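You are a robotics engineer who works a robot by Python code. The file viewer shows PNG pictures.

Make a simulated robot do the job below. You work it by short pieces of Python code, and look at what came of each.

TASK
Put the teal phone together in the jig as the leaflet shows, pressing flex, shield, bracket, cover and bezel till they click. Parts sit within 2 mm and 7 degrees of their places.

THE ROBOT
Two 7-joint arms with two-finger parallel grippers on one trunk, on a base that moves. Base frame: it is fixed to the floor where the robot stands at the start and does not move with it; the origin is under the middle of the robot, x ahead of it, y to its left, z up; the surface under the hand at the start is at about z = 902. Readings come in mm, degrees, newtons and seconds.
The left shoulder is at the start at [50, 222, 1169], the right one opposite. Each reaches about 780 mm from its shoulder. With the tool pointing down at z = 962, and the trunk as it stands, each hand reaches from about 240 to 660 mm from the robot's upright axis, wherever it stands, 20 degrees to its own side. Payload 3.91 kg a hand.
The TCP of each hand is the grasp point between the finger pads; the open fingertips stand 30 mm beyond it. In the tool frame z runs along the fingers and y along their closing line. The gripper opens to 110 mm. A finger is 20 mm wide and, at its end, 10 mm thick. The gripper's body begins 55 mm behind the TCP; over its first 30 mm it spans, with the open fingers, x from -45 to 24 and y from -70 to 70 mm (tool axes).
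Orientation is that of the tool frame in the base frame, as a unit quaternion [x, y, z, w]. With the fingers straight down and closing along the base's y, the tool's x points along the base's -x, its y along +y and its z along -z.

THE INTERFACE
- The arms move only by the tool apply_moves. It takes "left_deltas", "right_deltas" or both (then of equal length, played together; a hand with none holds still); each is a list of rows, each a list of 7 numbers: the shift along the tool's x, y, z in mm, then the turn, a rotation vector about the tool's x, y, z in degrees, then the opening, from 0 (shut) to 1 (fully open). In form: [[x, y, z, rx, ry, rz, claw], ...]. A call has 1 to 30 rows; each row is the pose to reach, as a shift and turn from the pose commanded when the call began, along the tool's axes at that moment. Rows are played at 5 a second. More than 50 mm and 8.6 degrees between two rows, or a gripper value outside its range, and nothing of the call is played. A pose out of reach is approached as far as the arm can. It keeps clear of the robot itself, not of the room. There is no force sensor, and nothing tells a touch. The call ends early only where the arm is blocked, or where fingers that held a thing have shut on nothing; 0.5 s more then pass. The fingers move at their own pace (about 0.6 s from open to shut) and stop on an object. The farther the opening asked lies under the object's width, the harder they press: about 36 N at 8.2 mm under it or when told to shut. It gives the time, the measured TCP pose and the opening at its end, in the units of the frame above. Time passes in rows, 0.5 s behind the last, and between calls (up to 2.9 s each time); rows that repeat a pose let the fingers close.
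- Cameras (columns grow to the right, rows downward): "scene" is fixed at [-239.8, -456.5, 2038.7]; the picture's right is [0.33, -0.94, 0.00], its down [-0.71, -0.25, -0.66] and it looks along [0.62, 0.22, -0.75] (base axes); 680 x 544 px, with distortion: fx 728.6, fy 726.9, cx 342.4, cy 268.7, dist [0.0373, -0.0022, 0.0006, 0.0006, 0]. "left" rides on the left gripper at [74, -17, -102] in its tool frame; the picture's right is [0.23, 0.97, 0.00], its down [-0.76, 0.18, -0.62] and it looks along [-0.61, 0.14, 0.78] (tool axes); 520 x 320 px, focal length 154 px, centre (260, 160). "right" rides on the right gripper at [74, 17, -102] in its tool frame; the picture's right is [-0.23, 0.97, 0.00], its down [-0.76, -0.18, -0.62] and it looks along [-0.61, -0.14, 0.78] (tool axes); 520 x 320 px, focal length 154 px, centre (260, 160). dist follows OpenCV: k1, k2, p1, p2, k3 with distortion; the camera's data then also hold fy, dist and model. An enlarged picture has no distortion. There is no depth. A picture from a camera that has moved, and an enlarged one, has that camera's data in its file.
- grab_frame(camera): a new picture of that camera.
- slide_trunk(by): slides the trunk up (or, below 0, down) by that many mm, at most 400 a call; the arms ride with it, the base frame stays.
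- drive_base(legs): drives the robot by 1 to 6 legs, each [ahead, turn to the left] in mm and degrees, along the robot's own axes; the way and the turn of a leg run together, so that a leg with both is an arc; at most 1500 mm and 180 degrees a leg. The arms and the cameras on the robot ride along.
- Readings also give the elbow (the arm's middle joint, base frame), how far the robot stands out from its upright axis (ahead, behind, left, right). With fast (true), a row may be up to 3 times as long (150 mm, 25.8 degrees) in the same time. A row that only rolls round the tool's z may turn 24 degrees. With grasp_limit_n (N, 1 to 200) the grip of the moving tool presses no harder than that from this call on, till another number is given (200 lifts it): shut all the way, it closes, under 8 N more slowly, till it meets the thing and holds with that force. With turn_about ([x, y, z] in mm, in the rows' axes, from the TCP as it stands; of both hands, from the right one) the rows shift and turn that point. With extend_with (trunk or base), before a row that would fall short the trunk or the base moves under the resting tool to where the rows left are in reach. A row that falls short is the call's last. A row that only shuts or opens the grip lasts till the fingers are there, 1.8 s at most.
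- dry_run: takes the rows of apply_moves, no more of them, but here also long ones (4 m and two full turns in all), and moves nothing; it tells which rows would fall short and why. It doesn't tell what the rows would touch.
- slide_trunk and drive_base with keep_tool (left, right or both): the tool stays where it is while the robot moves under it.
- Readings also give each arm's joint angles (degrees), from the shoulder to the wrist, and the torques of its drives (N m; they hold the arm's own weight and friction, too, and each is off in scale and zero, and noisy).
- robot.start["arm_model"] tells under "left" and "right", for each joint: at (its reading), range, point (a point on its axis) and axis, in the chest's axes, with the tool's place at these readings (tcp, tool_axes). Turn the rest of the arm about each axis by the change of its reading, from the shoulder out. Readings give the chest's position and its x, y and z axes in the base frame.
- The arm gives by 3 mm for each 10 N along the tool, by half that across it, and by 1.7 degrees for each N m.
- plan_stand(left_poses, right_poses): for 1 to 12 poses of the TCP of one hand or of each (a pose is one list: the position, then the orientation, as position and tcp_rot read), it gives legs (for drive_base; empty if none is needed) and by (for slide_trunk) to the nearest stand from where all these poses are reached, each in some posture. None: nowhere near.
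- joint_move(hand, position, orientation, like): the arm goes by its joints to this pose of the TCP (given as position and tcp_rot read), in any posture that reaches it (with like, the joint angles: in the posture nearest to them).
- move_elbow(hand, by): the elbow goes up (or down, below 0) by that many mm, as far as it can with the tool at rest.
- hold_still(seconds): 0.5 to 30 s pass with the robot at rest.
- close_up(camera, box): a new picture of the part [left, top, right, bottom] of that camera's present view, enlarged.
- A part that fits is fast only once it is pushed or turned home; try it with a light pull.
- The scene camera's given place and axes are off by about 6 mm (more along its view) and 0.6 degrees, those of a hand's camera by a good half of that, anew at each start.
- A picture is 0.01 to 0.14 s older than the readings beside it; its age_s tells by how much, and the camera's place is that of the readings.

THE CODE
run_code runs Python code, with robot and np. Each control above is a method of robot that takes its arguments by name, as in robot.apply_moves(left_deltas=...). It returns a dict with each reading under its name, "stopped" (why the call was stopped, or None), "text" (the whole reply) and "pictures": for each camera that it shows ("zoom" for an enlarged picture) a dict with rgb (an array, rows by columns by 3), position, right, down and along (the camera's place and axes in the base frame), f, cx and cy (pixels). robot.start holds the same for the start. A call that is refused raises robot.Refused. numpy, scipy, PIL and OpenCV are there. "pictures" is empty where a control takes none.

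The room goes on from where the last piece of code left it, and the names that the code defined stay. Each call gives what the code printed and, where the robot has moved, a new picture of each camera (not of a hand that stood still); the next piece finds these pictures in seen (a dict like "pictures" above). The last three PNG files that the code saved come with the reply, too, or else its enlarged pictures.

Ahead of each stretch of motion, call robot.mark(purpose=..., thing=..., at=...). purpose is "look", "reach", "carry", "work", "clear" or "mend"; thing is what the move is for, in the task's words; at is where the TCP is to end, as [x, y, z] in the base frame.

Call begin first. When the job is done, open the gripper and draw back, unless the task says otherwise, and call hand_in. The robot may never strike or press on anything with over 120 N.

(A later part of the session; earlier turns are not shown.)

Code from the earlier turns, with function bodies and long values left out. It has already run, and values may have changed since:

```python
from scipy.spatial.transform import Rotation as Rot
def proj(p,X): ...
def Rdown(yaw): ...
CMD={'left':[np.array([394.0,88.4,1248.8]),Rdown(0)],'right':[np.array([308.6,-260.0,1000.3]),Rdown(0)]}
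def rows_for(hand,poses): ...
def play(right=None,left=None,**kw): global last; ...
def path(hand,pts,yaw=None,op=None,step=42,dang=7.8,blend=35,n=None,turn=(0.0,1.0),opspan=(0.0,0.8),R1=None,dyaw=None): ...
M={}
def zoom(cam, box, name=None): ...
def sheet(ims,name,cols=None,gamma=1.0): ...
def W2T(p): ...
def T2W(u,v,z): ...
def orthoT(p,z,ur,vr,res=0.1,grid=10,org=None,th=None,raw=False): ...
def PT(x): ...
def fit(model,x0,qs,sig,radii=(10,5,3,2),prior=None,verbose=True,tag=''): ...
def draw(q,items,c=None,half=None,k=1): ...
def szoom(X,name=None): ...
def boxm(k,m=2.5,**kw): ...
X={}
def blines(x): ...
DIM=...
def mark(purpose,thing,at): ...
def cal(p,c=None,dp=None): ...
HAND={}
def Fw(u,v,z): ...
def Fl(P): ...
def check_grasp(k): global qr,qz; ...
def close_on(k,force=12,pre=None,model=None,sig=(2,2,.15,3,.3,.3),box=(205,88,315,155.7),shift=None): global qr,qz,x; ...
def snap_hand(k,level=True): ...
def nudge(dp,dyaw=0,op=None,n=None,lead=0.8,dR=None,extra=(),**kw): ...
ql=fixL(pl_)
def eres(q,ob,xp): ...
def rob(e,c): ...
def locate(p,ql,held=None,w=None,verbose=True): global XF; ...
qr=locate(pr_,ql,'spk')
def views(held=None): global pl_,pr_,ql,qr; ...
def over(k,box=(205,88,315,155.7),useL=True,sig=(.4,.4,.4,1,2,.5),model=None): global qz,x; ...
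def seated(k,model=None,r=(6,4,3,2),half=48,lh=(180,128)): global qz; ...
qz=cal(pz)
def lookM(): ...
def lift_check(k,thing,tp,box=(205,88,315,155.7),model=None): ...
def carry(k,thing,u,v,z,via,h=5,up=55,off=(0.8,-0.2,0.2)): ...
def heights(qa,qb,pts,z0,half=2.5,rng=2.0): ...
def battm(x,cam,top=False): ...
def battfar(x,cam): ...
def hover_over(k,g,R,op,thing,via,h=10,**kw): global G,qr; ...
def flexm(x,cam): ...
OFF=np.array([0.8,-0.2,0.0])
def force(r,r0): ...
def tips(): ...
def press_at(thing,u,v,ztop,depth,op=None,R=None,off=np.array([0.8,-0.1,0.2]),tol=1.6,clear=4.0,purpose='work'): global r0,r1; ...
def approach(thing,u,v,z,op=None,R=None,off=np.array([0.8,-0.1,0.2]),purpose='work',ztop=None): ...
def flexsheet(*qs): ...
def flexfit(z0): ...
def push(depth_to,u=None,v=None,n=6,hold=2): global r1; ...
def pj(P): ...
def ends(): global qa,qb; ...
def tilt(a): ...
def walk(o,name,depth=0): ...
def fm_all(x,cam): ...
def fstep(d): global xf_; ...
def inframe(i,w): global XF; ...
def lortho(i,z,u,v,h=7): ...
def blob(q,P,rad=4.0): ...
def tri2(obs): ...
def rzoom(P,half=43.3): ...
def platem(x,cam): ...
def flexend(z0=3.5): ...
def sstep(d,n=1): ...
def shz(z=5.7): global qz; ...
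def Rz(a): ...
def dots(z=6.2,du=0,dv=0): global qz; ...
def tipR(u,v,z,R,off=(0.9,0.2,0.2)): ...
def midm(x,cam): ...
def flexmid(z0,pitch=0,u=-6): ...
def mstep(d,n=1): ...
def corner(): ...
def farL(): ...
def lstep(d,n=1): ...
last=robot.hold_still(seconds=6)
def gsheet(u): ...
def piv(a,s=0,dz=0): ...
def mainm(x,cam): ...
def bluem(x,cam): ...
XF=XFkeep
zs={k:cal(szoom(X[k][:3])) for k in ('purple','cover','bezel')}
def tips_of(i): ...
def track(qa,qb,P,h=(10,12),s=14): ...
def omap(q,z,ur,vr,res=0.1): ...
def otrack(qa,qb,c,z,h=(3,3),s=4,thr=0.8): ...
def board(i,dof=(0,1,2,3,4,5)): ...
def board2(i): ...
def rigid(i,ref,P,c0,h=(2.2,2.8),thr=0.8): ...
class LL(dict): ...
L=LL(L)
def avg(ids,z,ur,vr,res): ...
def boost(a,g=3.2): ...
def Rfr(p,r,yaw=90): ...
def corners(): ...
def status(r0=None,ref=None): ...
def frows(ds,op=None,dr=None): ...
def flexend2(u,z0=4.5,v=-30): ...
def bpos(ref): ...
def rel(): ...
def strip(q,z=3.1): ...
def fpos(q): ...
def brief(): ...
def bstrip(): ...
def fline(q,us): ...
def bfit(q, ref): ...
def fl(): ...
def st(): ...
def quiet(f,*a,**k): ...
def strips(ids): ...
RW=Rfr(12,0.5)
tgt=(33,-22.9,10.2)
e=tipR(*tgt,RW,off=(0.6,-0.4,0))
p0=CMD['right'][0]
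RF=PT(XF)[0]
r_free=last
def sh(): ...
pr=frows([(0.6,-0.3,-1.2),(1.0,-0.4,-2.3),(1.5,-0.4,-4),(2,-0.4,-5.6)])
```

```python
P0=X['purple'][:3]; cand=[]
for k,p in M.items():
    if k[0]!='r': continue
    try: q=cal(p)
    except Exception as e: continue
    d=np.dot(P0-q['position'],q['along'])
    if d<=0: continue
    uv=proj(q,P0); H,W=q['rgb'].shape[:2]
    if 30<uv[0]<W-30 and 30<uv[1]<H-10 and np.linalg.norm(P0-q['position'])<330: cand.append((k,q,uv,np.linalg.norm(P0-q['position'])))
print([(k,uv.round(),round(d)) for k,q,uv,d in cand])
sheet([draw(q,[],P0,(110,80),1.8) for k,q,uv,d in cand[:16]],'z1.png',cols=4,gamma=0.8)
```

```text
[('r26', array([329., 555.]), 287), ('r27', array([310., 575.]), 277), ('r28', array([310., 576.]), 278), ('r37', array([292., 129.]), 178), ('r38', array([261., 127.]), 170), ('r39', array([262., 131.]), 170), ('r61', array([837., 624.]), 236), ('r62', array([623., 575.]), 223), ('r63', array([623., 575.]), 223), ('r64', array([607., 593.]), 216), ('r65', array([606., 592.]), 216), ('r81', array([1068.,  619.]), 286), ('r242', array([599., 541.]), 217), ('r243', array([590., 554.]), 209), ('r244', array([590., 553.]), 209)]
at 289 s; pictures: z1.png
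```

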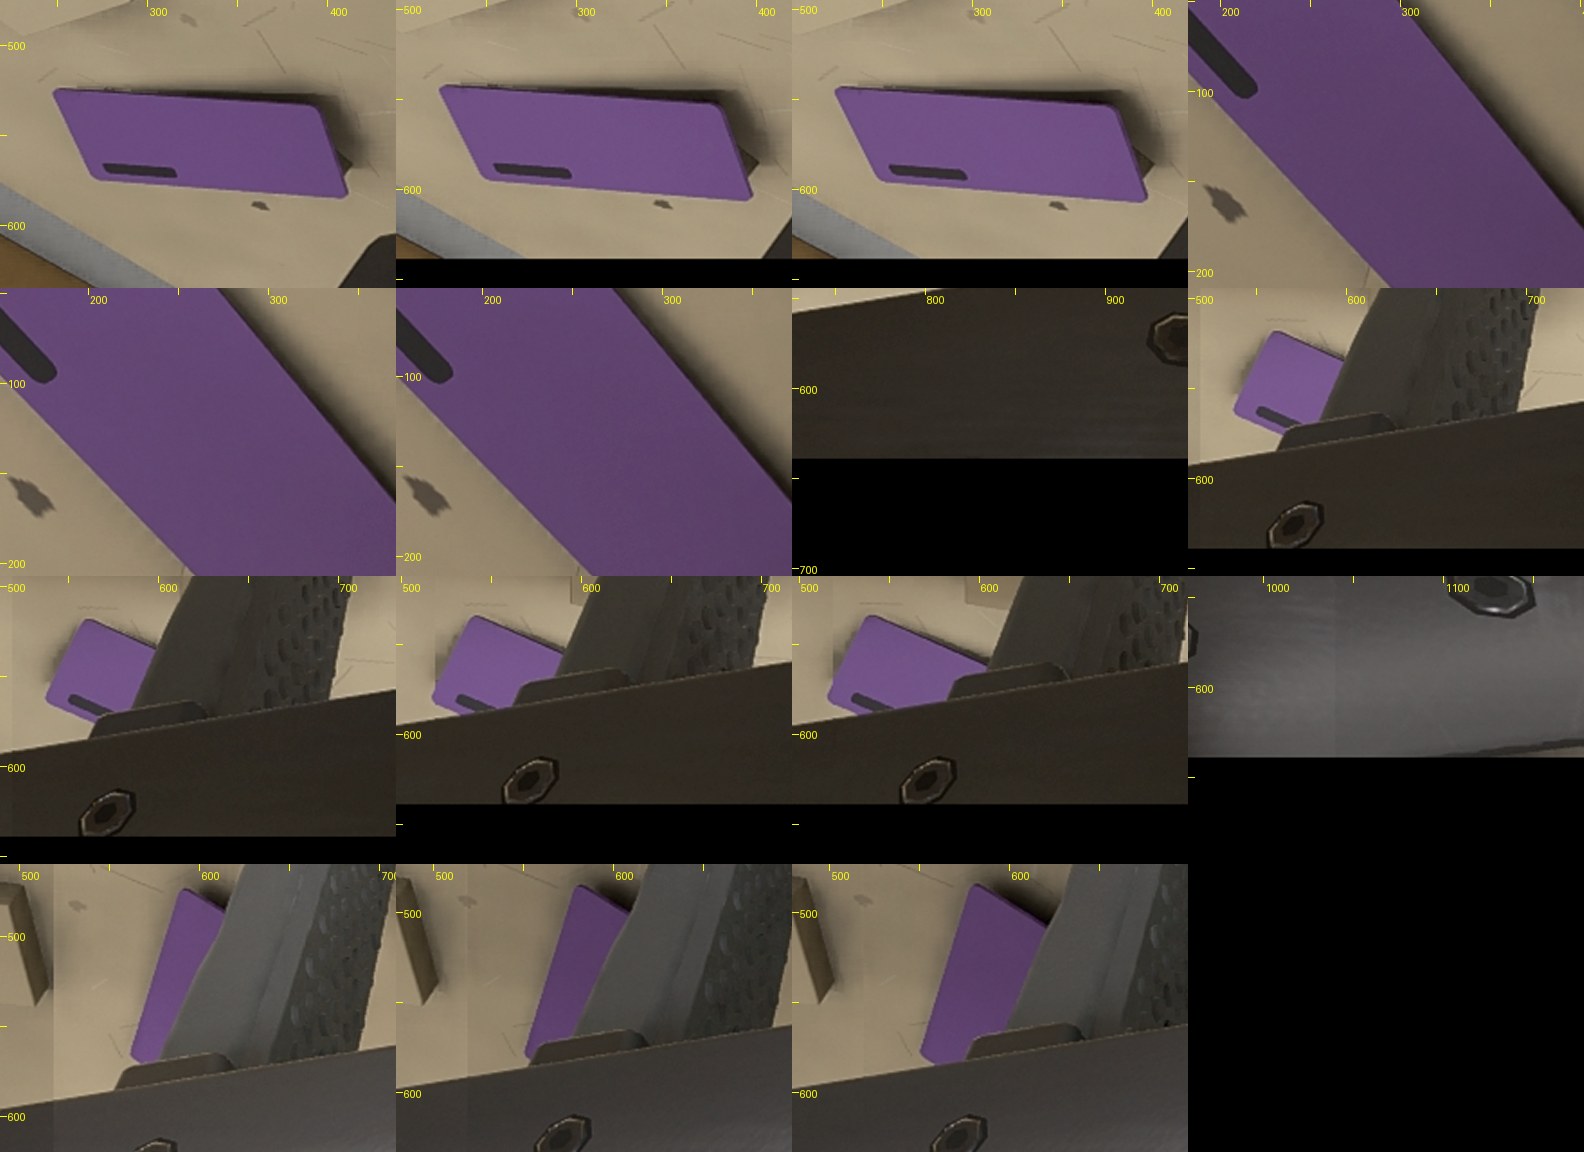

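```python
Q={k:q for k,q,uv,d in cand}; zs['purple']=cal(szoom(X['purple'][:3]))
x0=X['purple'].copy(); x0[6:]=DIM['purple']; x0[2]=914
xp=fit(boxm('purple',3),x0,[zs['purple'],Q['r27'],Q['r38'],Q['r37']],[2,2,2,3,3,3,0,0,0],(8,5,3,2))
R,t=PT(xp)
for sx in (1,-1):
    for sy in (1,-1): c=R@[13*sx,35.5*sy,0]+t; print(sx,sy,c,W2T(c) if True else '')
X['purple']=xp
c=W2T(xp[:3]); print(c)
ims=[np.array(orthoT(q,915.1,(c[0]-45,c[0]+45),(c[1]-55,c[1]+55),0.14,10,raw=True)) for q in (zs['purple'],Q['r27'],Q['r38'])]
sheet(ims+[draw(Q['r38'],[(xp,blines(xp),(255,255,0,130))],P0,(260,200),1.5)],'z1.png',cols=2,gamma=0.8)
```

```text
fit [ 713.85 -396.1   913.83 -127.39   -5.97   16.33   26.     71.      0.8 ] sd [0.06 0.03 0.06 0.08 0.08 0.17 0.   0.   0.  ] n/med [(67, 0.47), (67, 0.23), (50, 0.07), (52, 0.07)]
1 1 [ 734.5  -426.92  906.54] [ 834.18 -160.9 ]
1 -1 [ 677.75 -384.87  913.82] [ 766.75 -139.91]
-1 1 [ 749.95 -407.33  913.83] [ 842.32 -137.3 ]
-1 -1 [ 693.21 -365.28  921.12] [ 774.88 -116.31]
[ 804.53 -138.61]
at 289 s; pictures: z1.png
```

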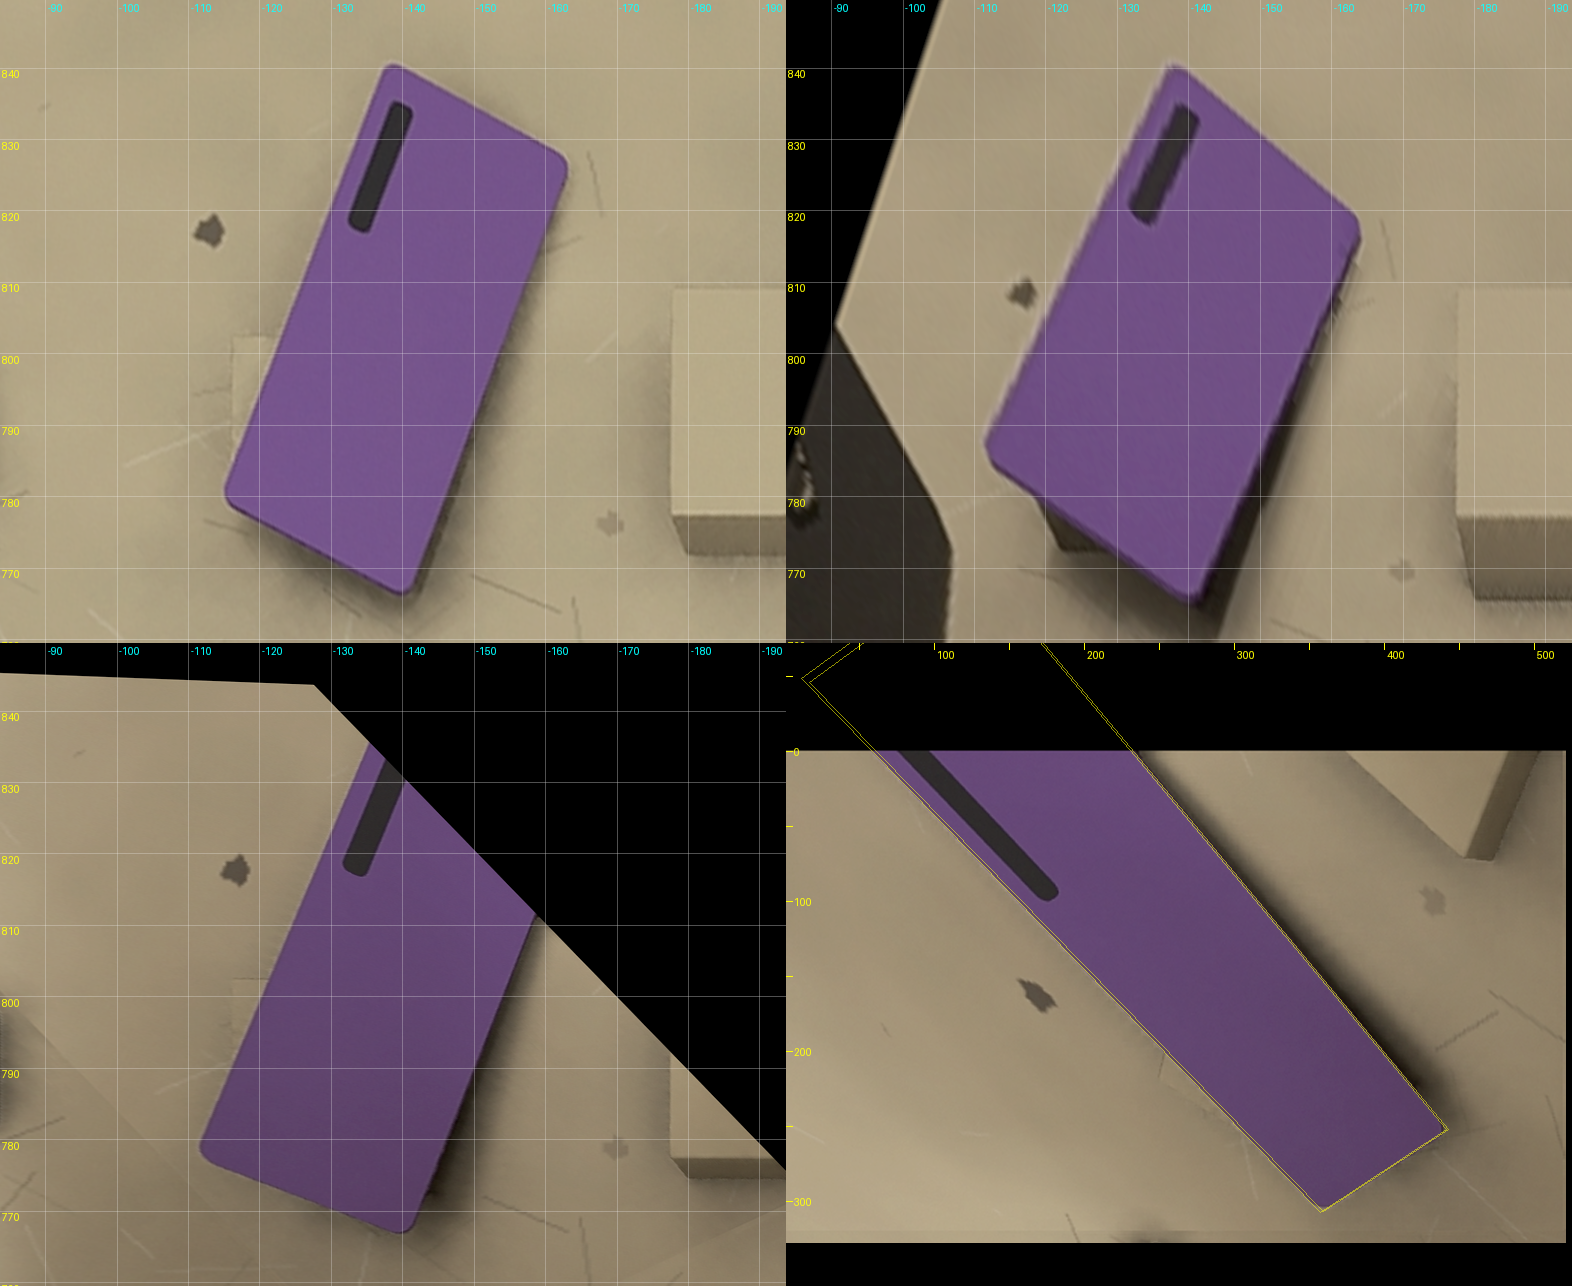

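```python
HAND['purple']=(np.array([[0,-1,0],[-1,0,0],[0,0,-1.]]),np.array([-13.5,0,29.75]))
def blade_pose(c,beta=47,g=-4):
    Rh,th=HAND['purple']; Rp=PT(XF)[0]@(Rot.from_euler('x',beta,degrees=True)*Rot.from_euler('z',g,degrees=True)).as_matrix()
    o=Fw(*c)-Rp@[13,-35.5,0]; Rt=Rp@Rh.T; return o-Rt@th,Rot.from_matrix(Rt)
def left_pose(c,lu=33,lv=28):
    Z=Rot.from_euler('z',XF[3],degrees=True); R=Z*Rot.from_euler('x',-lv,degrees=True)*Rot.from_euler('y',-lu,degrees=True)*Z.inv()*Rdown(XF[3])
    return Fw(*c)-R.apply([9.8,12,30.3]),R
pb,Rb=blade_pose((75,12.6,1.0)); pl_p,Rl_p=left_pose((-30,-29,3.1))
def body(p,R): return np.array([Fl(p+R.apply([x,y,z])) for x in np.linspace(-45,24,8) for y in np.linspace(-70,70,15) for z in (-55,-70,-85,-100,-115)])
from scipy.spatial.distance import cdist
print(Fl(pb),Fl(pl_p),'body gap',cdist(body(pb,Rb),body(pl_p,Rl_p)).min(),'lowest',body(pb,Rb)[:,2].min(),body(pl_p,Rl_p)[:,2].min(),'cams',Fl(pb+Rb.apply([74,17,-102])),Fl(pl_p+Rl_p.apply([74,-17,-102])))
print(robot.dry_run(right_deltas=rows_for('right',[(pb+[0,0,40],Rb,0.3),(pb,Rb,0.3),(pb,Rb,0.3)]),left_deltas=rows_for('left',[(*CMD['left'],0.036),(pl_p+[0,0,20],Rl_p,0.036),(pl_p,Rl_p,0.036)]))['text'])
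```

```text
[63.57  6.43 38.  ] [-38.28 -25.16  35.88] body gap 26.089226790265627 lowest 54.43226734255133 32.20687784133953 cams [  41.45 -117.71   54.45] [-155.9   -18.93   83.81]
every row is in reach
at 289 s; pictures: scene
```

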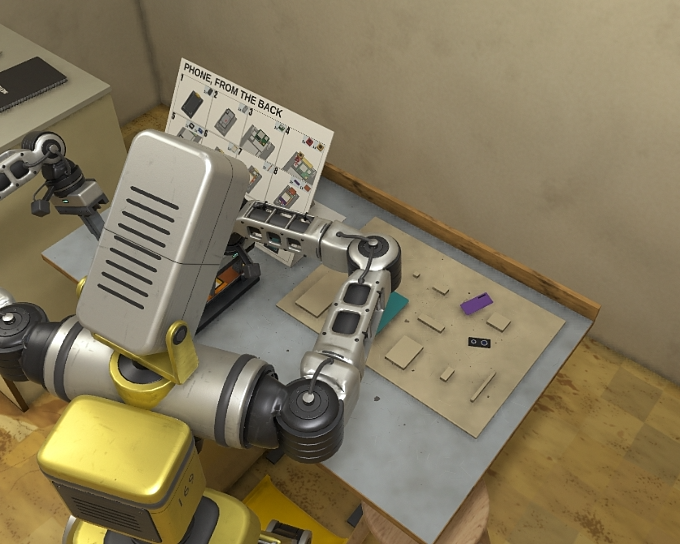

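```python
k='purple'; Rp,tp_=PT(X[k]); Rg=Rot.from_matrix(Rp@HAND[k][0].T); g=tp_-Rg.apply(HAND[k][1])
G=(g,Rg); mark('reach','bracket',g)
un=frows([(-1.5,0,5,-0.5),(-3.2,0,11,-1.1),(-3.6,0,17,-1.2)])
save=list(CMD['right']); CMD['right']=[un[-1][0],un[-1][1]]; e=g-OFF; h=9
pr=path('right',[un[-1][0]+[0,0,45],T2W(570,130,1020),e+[0,0,h+50],e+[0,0,h+4]],R1=Rg,op=31.5,turn=(0.05,0.9),blend=45,dang=8.4,opspan=(0.1,0.7)); pr+=[(e+[0,0,h],Rg,pr[-1][2])]
CMD['right']=save; pr=un+pr; print(len(pr))
t=robot.dry_run(right_deltas=rows_for('right',pr))['text']; print(t)
if 'short' not in t:
    play(right=pr); d,dy=check_grasp(k)
```

```text
22
every row is in reach
right t 293.9 pos [ 700.1 -394.8  954.6] cmd [ 699.62 -396.39  952.6 ] yaw -38.24 (cmd -38.27) tilt [ 4.98 16.13] w 31.0 stop None
   q [86.9, 60.1, -91.4, 67.8, 105.7, -78.1, 45.3] tau [11.72, 0.93, 5.51, 0.46, 0.18, 0.2, 0.07] elb [396.2, -482.3, 1158.7]
on mat 82 px 0.21 tool [ 702.26 -396.25  953.17] yaw -37.96 tilt [ 4.81 16.09] - cmd [2.64 0.15 0.57]
   off grasp [1.84 0.35 9.57] in tool [-0.29  3.98 -8.9 ] rot [ 0.29 -0.21 -0.31]
at 294 s; pictures: scene, right, z1.png
```

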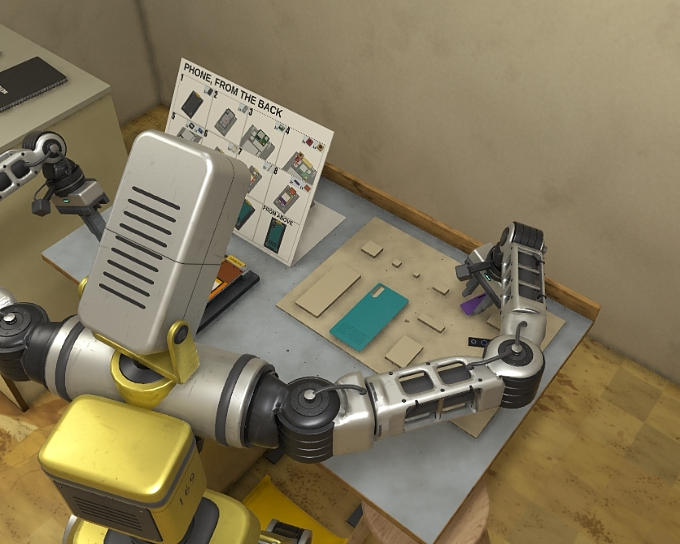

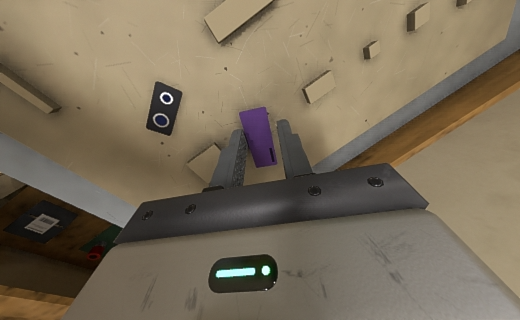

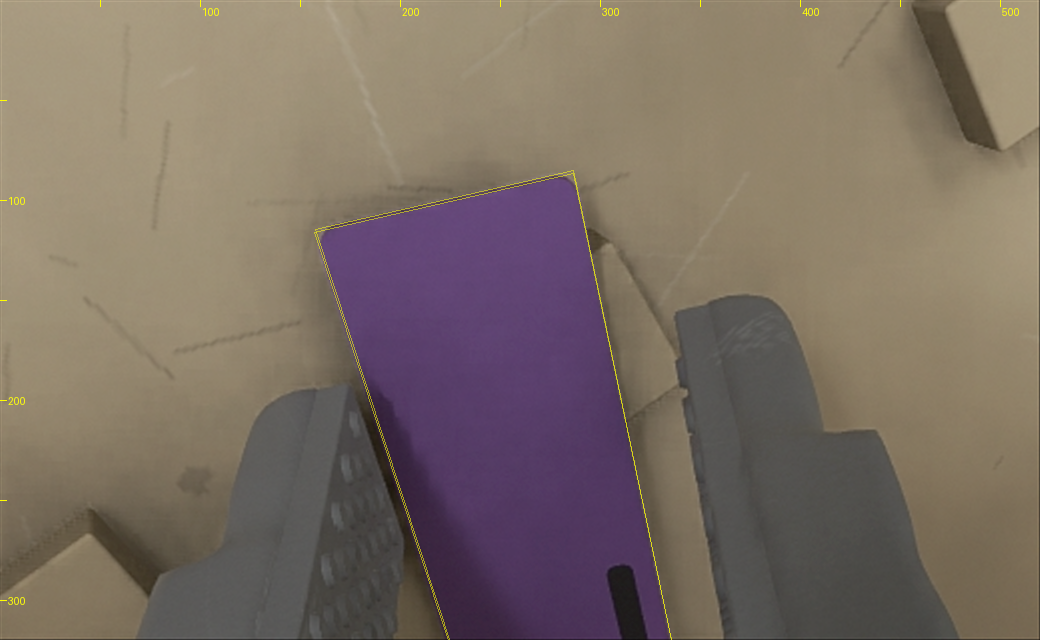

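```python
X[k]=fit(boxm(k,3),X[k],[zs['purple'],Q['r27'],Q['r38'],qz,qr],[2,2,2,3,3,3,0,0,0],(5,3,2)); Q['hov']=qr
Rp,tp_=PT(X[k]); Rg=Rot.from_matrix(Rp@HAND[k][0].T)*Rot.from_euler('y',-0.0,degrees=True); g=tp_-Rg.apply([-13.5,-0.7,29.3]); G=(g,Rg)
def fz(p,R,w): return {n:np.round([(p+R.apply([x_,s*(w/2+t_),30.3]))[2] for x_ in (10,-10) for t_ in (0,10)],2) for n,s in (('high',1),('low',-1))}
print(fz(g,Rg,31),fz(g,Rg,26))
dR=Rg*Rot.from_matrix(qr['Rt']).inv()
nudge(g-qr['tp'],dR=dR,n=4,lead=0.6); d,dy=check_grasp(k); print(fz(qr['tp'],Rot.from_matrix(qr['Rt']),31))
```

```text
fit [ 713.73 -396.28  914.06 -127.59   -5.7    15.91   26.     71.      0.8 ] sd [0.03 0.03 0.04 0.06 0.11 0.17 0.   0.   0.  ] n/med [(67, 0.28), (67, 0.14), (49, 0.13), (46, 0.1), (67, 0.09)]
{'high': array([919.85, 922.58, 917.89, 920.62]), 'low': array([911.36, 908.62, 909.4 , 906.66])} {'high': array([919.16, 921.9 , 917.2 , 919.94]), 'low': array([912.05, 909.31, 910.08, 907.35])}
right t 294.9 pos [ 698.5 -394.9  943.9] cmd [ 698.13 -395.96  943.04] yaw -38.76 (cmd -38.71) tilt [ 5.2  16.19] w 31.0 stop None
   q [85.7, 60.4, -91.4, 68.4, 105.4, -76.7, 45.6] tau [10.11, 1.05, 4.9, 0.42, 0.13, 0.07, 0.06] elb [398.3, -482.7, 1151.9]
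on mat 79 px 0.22 tool [ 700.26 -395.98  944.21] yaw -38.32 tilt [ 4.98 16.08] - cmd [ 2.12 -0.02  1.17]
   off grasp [-0.52 -0.17  0.6 ] in tool [ 0.38 -0.27 -0.66] rot [-0.22 -0.1  -0.15]
{'high': array([920.54, 923.3 , 918.5 , 921.26]), 'low': array([912.  , 909.24, 909.96, 907.21])}
at 295 s; pictures: scene, right, z1.png
```

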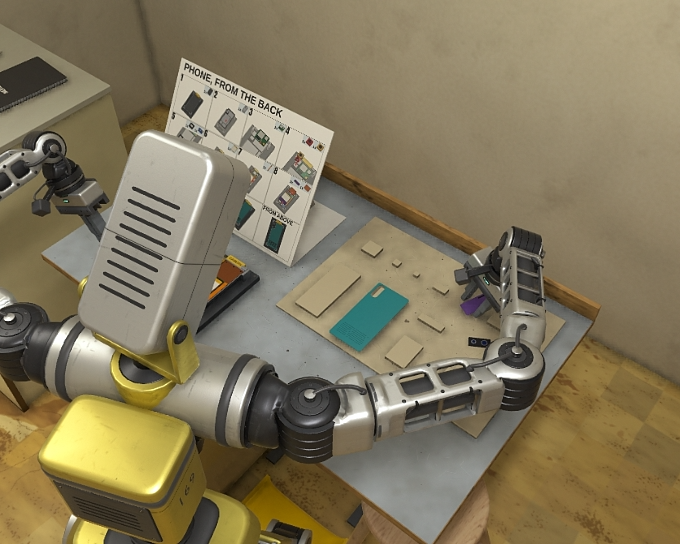

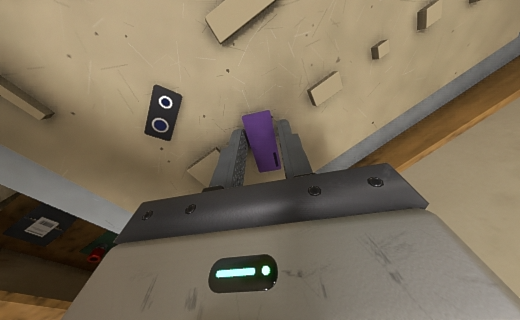

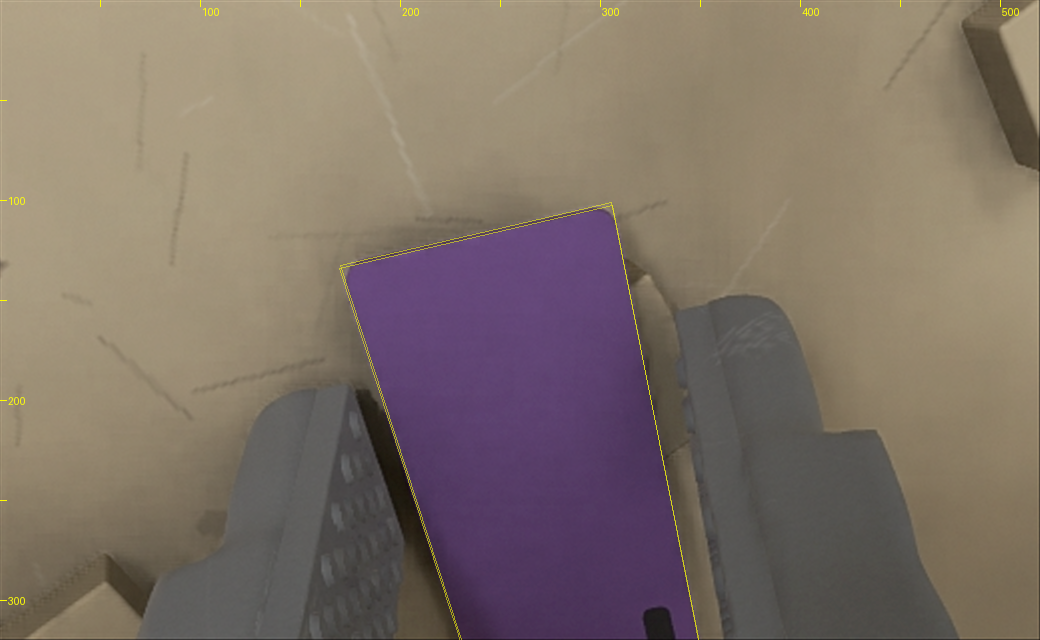

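```python
BX=(195,92,325,172)
close_on(k,25,box=BX,shift=[0,0,-0.6],sig=(2,2,.5,3,1,2))
print(HAND[k], fz(qr['tp'],Rot.from_matrix(qr['Rt']),26))
```

```text
right t 295.9 pos [ 699.3 -395.8  943. ] cmd [ 698.13 -395.96  942.44] yaw -38.85 (cmd -38.71) tilt [ 5.28 16.04] w 24.9 stop None
   q [85.6, 60.5, -91.4, 68.6, 105.2, -76.5, 45.8] tau [9.9, 1.0, 4.55, 0.3, 0.19, 0.04, 0.01] elb [394.5, -483.0, 1155.7]
on mat 78 px 0.21 tool [ 699.96 -396.36  943.42] yaw -38.73 tilt [ 5.18 15.84] - cmd [ 1.83 -0.4   0.97]
 fit [ 713.45 -396.39  913.79 -127.95   -6.37   16.02   26.     71.      0.8 ] sd [0.13 0.06 0.3  0.1  0.29 0.76 0.   0.   0.  ] n/med [(36, 0.06)]
   in hand: underside centre [-13.64  -0.01  -0.44] yaw -89.22 normal [-0.62 -0.11]
(array([[ 0.  , -1.  , -0.01],
       [-1.  , -0.  , -0.  ],
       [ 0.  ,  0.01, -1.  ]]), array([-13.64,  -0.01,  29.56])) {'high': array([918.97, 921.71, 917.  , 919.73]), 'low': array([911.85, 909.12, 909.88, 907.15])}
at 296 s; pictures: scene, right, z1.png
```

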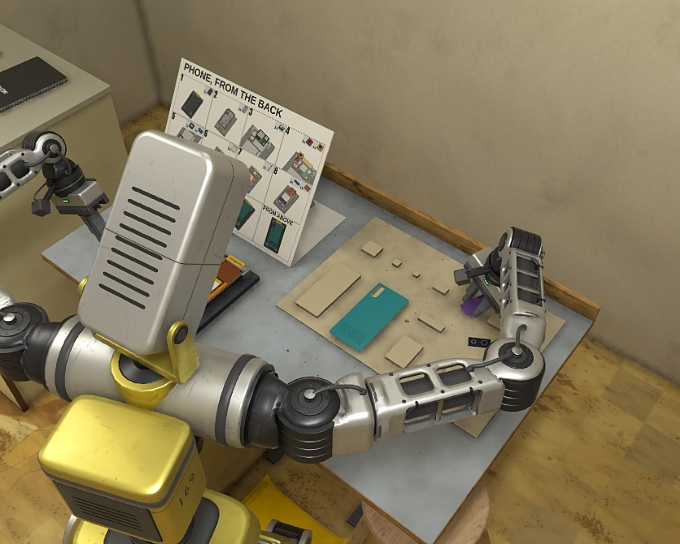

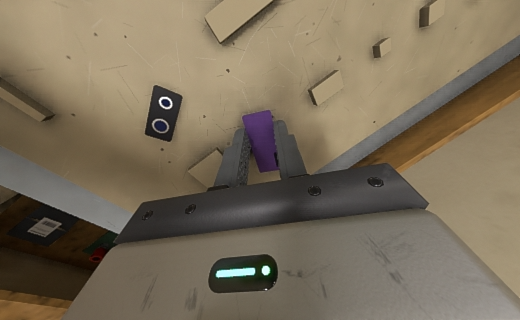

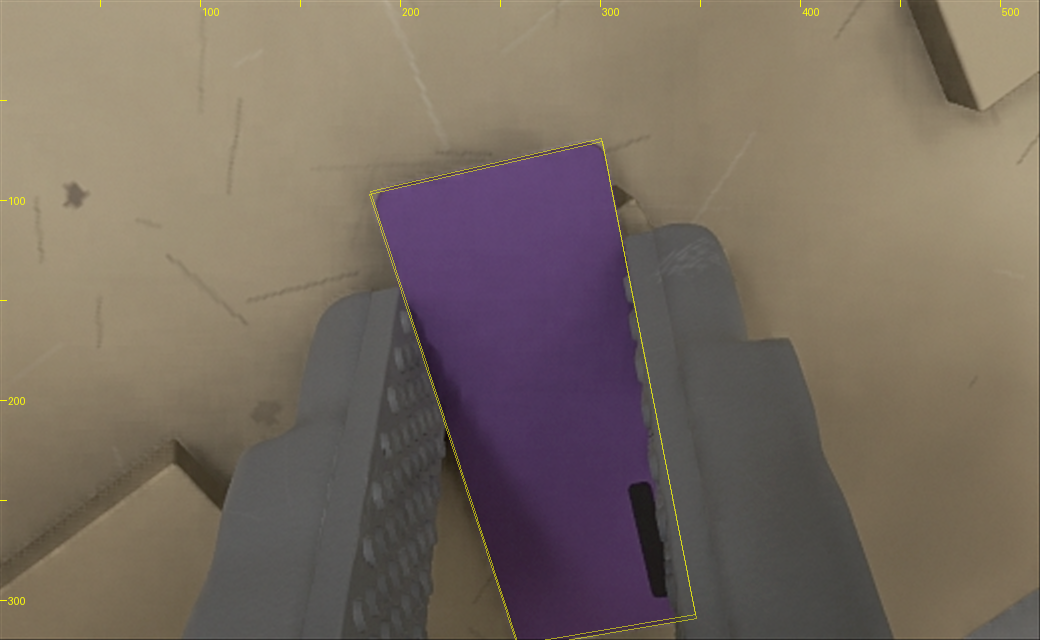

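```python
pb,Rb=blade_pose((73,12.6,1.0))
ok=lift_check(k,'bracket',pb,box=BX); print(ok)
if ok:
    snap_hand(k,True); pb,Rb=blade_pose((73,12.6,1.0)); ax=PT(XF)[0]@[0,np.cos(np.radians(47)),np.sin(np.radians(47))]
    e=pb+ax*8+[0,0,3]-np.array([0.6,-0.3,0]); p=CMD['right'][0]
    pr=path('right',[p+[0,0,50],T2W(560,110,1020),e+[0,0,45],e+[0,0,5]],R1=Rb,turn=(0.06,0.88),blend=45,dang=8.4)+[(e+[0,0,1.5],Rb,0),(e,Rb,0)]
    t=robot.dry_run(right_deltas=rows_for('right',pr))['text']; print(len(pr),t)
    if 'short' not in t:
        play(right=pr); x=over(k,BX,sig=(.5,.5,.5,1,2,2))
```

```text
right t 297.0 pos [ 699.  -395.4  960.1] cmd [ 698.13 -395.96  958.44] yaw -38.73 (cmd -38.71) tilt [ 5.23 15.94] w 24.9 stop None
   q [87.1, 60.7, -90.6, 68.8, 105.0, -78.7, 46.5] tau [11.11, 0.1, 5.44, -0.07, 0.32, 0.03, -0.02] elb [395.8, -481.4, 1156.6]
 fit [ 714.27 -395.07  928.98 -128.01   -6.44   16.11   26.     71.      0.8 ] sd [0.11 0.05 0.23 0.1  0.27 0.77 0.   0.   0.  ] n/med [(37, 0.06)]
   in hand: underside centre [-13.66  -0.03  -0.34] yaw -89.24 normal [-0.62 -0.14]
True
20 every row is in reach
right t 301.2 pos [620.5 116.9 975.2] cmd [620.33 117.67 974.82] yaw 68.23 (cmd 68.08) tilt [13.69 39.65] w 24.9 stop None
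   q [82.9, 16.9, -93.4, 95.6, 70.6, -39.5, 20.7] tau [12.04, -0.78, 6.39, 1.14, -0.22, 0.61, 0.07] elb [514.0, -295.2, 1130.4]
located [(73, 0.16), (57, 0.08), (64, 0.26), (6, 0.08)] tool [620.89 116.9  974.67] yaw 68.24 - cmd [ 0.56 -0.78 -0.15] frame in jig [0.48 0.38] -0.01
   by hand [62.41 42.21 36.22] yaw -3.71 tips [61.54 33.24 25.98]
 fit [632.02 145.9  964.65 -21.28  47.46   6.52  26.    71.     0.8 ] sd [0.04 0.06 0.05 0.11 0.1  0.18 0.   0.   0.  ] n/med [(31, 0.12), (31, 0.21)]
   in hand: underside centre [-13.94  -0.1   -0.48] yaw -89.53 normal [ 0.55 -4.16]
   in frame [62.59 42.38 36.45] yaw -2.03
at 301 s; pictures: scene, right, z1.png
```

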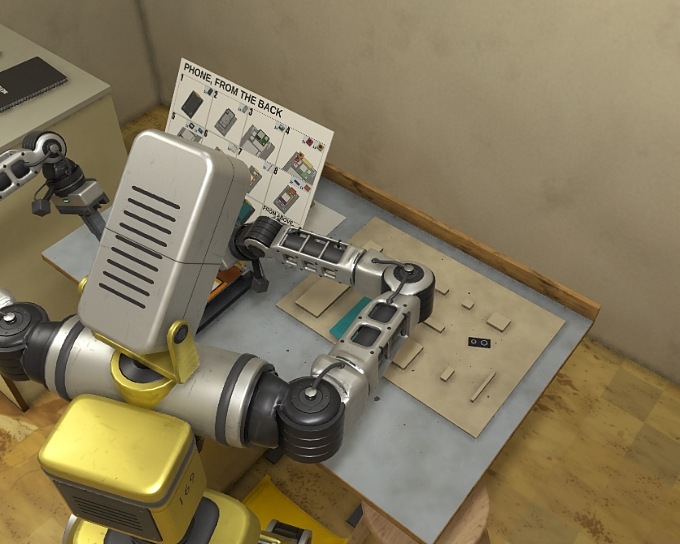

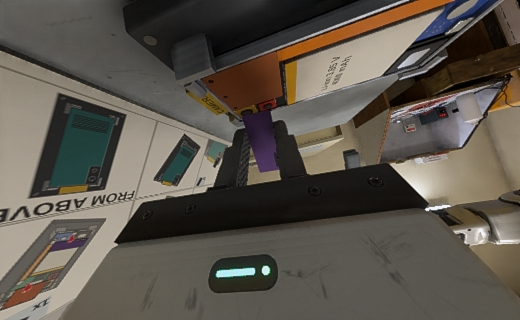

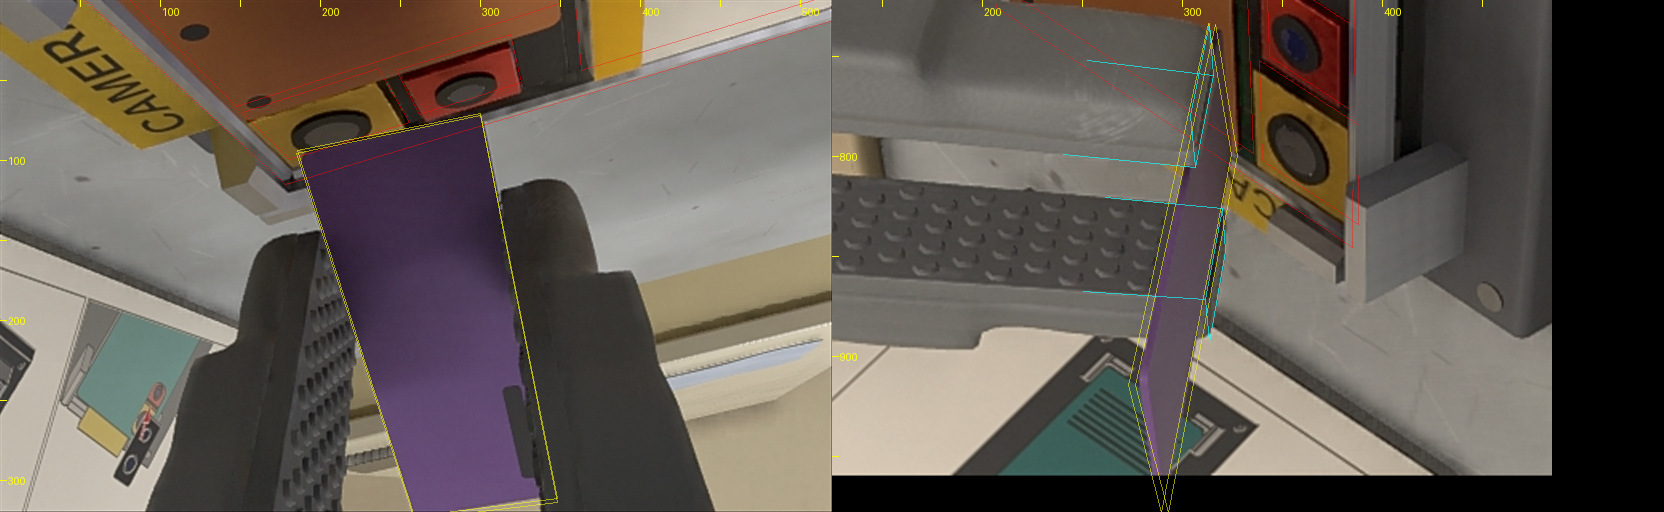

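```python
def blade(show=True):
    Rh,th=HAND['purple']; RF,tF=PT(XF); R=RF.T@qr['Rt']@Rh; t=Fl(qr['tp']+qr['Rt']@th); n=R[:,2]
    cs=[R@[sx*13,-35.5,0]+t for sx in (1,-1)]
    gap=lambda P:(np.array(P)-t)@n
    print('blade corners',np.round(cs,2).tolist(),'beta %.1f'%np.degrees(np.arcsin(R[2,1])),'| clear of shield',np.round([gap((u,13.5,4.4))-0.8 for u in (72,47)],2),'of rib',np.round([-gap((u,14,2.5)) for u in (72,47)],2),'of cam',np.round(-gap((70,16.3,4.3)),2))
    if show:
        x=np.zeros(6); pl=lambda z:[np.array([qr['Rt']@(Rh@[a*13,b*35.5,z]+th)+qr['tp'] for a,b in ((1,1),(1,-1),(-1,-1),(-1,1),(1,1))])]
        ed=[np.array([Fw(35,13.5,4.4),Fw(78,13.5,4.4)]),np.array([Fw(35,14,2.5),Fw(78,14,2.5)])]
        qz=cal(zoom('right',(205,70,315,137.7)))
        sheet([draw(ql,[],Fw(62,22,12),(55,105),4),draw(ql,[(x,pl(0)+pl(0.8),(255,255,0,120)),(x,ed,(255,0,0,120))],Fw(62,22,12),(55,105),4),draw(qz,[(x,pl(0.8),(255,255,0,120))],(260,160),(130,160),2)],'z1.png',gamma=0.65)
    return R,t
blade()
```

```text
blade corners [[72.99, 17.45, 9.69], [47.05, 18.58, 11.02]] beta 46.8 | clear of shield [-1.53 -1.61] of rib [2.39 2.47] of cam 2.85
at 301 s; pictures: z1.png
```

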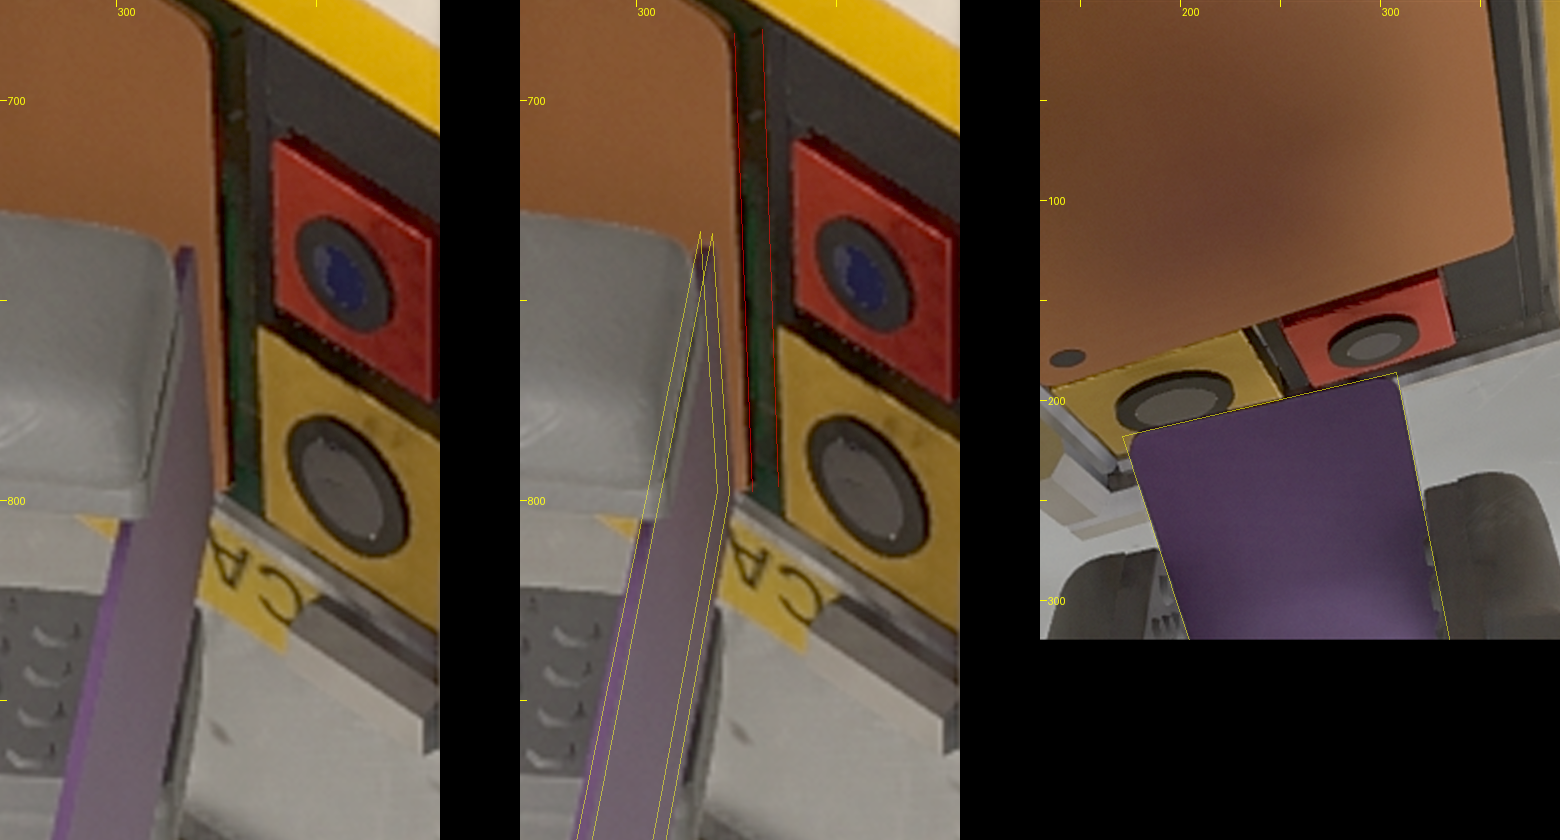

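```python
mark('mend','main board',pb)
quiet(play,right=frows([(0,-0.7,-2.0),(0,-1.5,-3.7),(0,-1.95,-4.6)])); quiet(views,k); blade(); r_free=last; L['flat']=ql
```

```text
blade corners [[72.68, 15.58, 5.19], [46.74, 16.71, 6.55]] beta 46.8 | clear of shield [0.18 0.08] of rib [0.69 0.78] of cam 1.15
at 302 s; pictures: scene, right, z1.png
```

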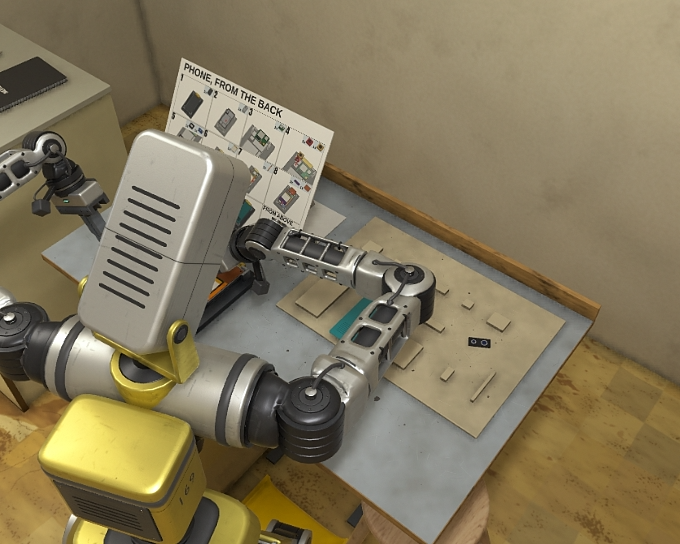

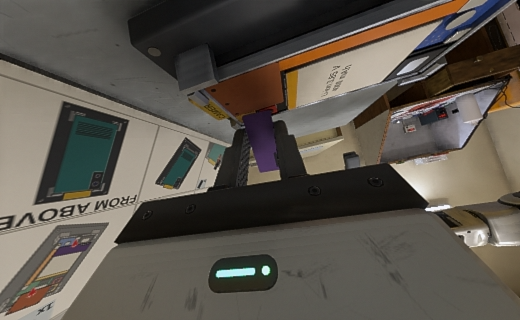

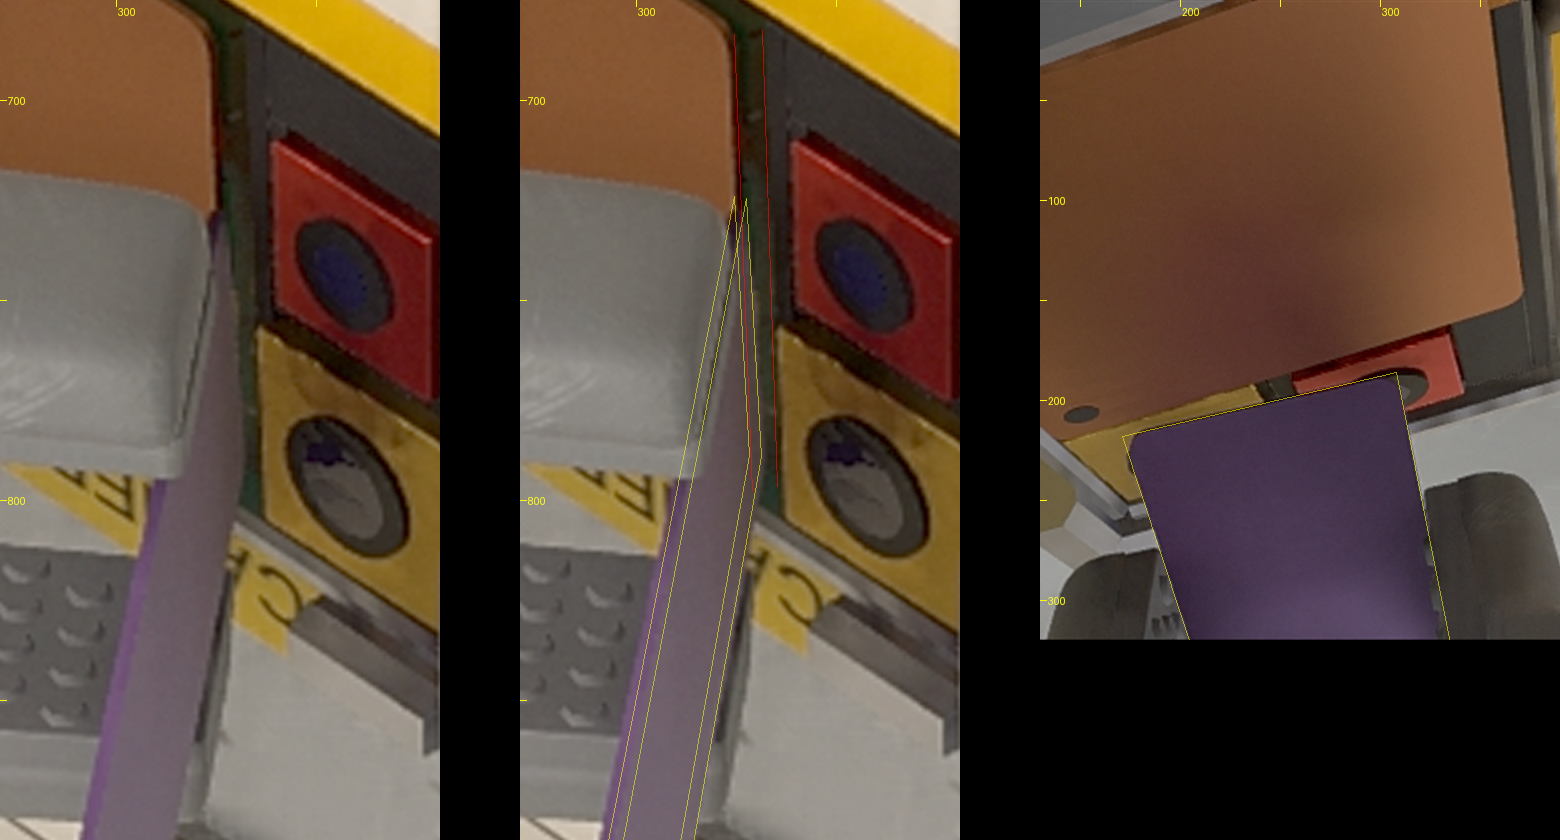

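```python
def bl(show=False):
    quiet(views,k); RF=PT(XF)[0]; print('lag',(RF.T@(qr['tp']-CMD['right'][0])).round(2),'F',(RF.T@force(last,r_free)).round(1),'w',last['right_gripper_width'],end=' '); blade(show)
bl()
quiet(play,right=frows([(0,-0.85,-1.1),(0,-1.8,-2.2),(0,-2.75,-3.2)])); bl()
quiet(play,right=frows([(0,-0.8,-0.9),(0,-1.5,-1.8)])); bl(True)
```

```text
lag [ 0.5  -0.46 -0.04] F [0. 0. 0.] w 24.9 blade corners [[72.68, 15.59, 5.19], [46.74, 16.72, 6.54]] beta 46.8 | clear of shield [0.18 0.09] of rib [0.68 0.78] of cam 1.14
lag [ 0.79  0.11 -0.13] F [-0.7 -0.7 -0.1] w 24.9 blade corners [[72.99, 13.39, 1.9], [47.05, 14.52, 3.26]] beta 46.7 | clear of shield [0.83 0.73] of rib [0.03 0.14] of cam 0.49
lag [0.18 0.6  1.06] F [ 0.1 -0.2 -0.7] w 24.9 blade corners [[72.39, 12.38, 1.29], [46.44, 13.49, 2.64]] beta 46.7 | clear of shield [0.51 0.4 ] of rib [0.36 0.47] of cam 0.82
at 303 s; pictures: scene, right, z1.png
```

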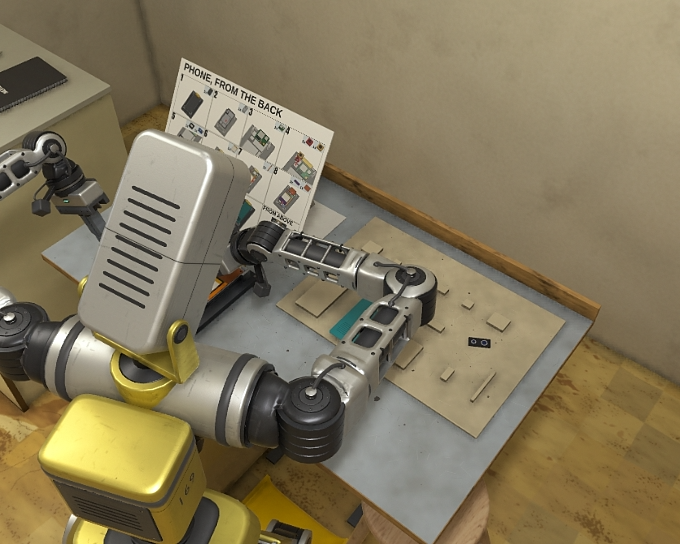

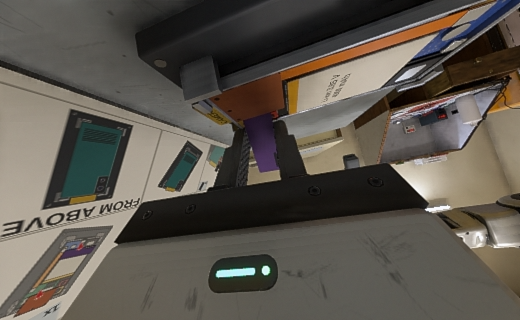

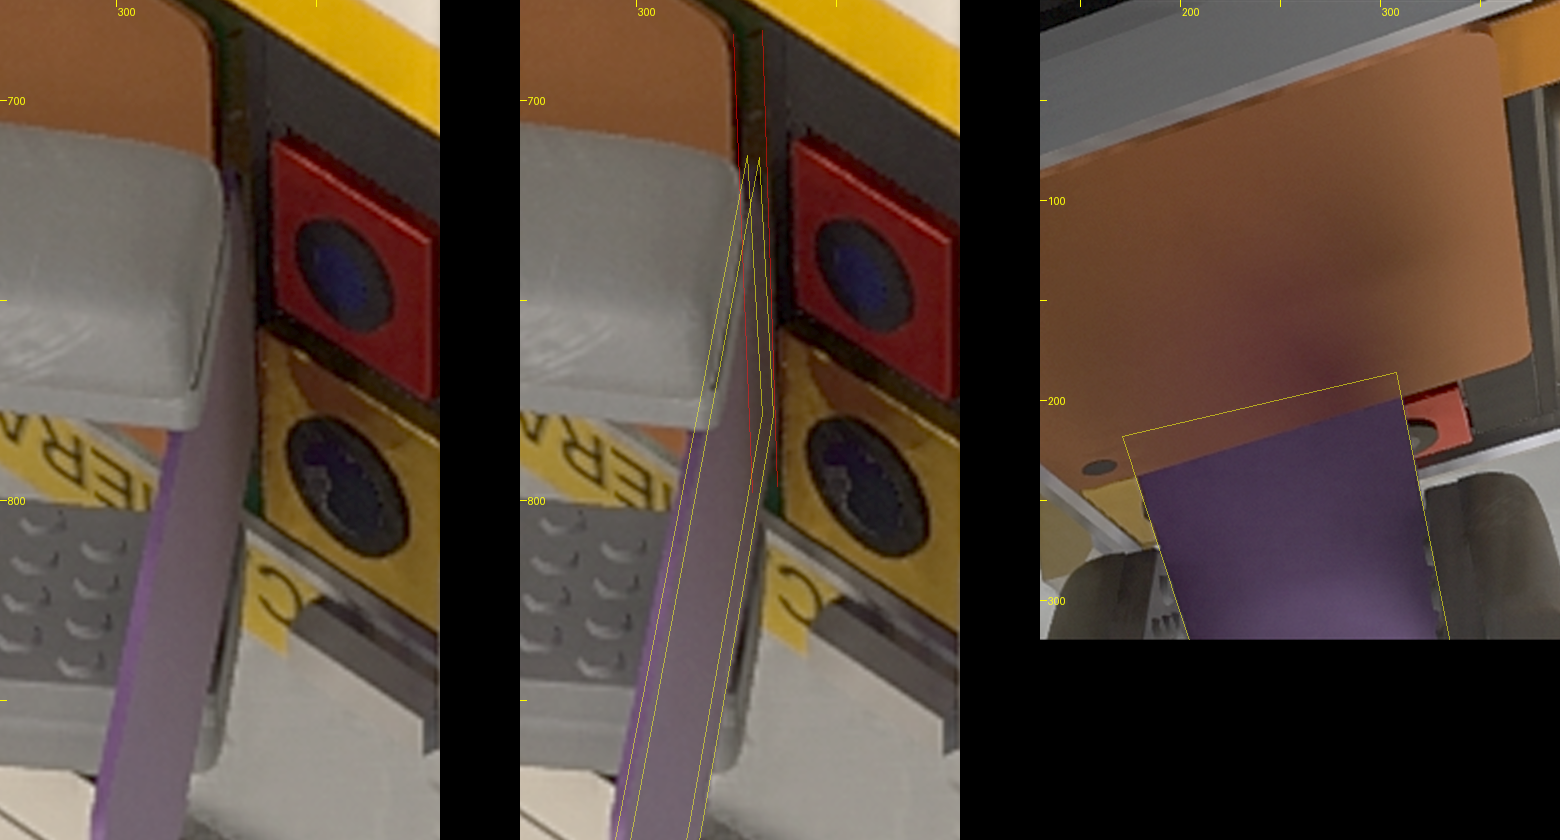

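```python
quiet(play,right=frows([(0.2,-0.6,-1.5),(0.4,-1.2,-3.0)])); bl(True)
```

```text
lag [-0.2   2.89  3.86] F [ 0.4 -3.1 -3.9] w 24.9 blade corners [[72.57, 13.43, 1.17], [46.62, 14.51, 2.39]] beta 47.0 | clear of shield [1.35 1.31] of rib [-0.49 -0.45] of cam -0.03
at 304 s; pictures: scene, z1.png
```

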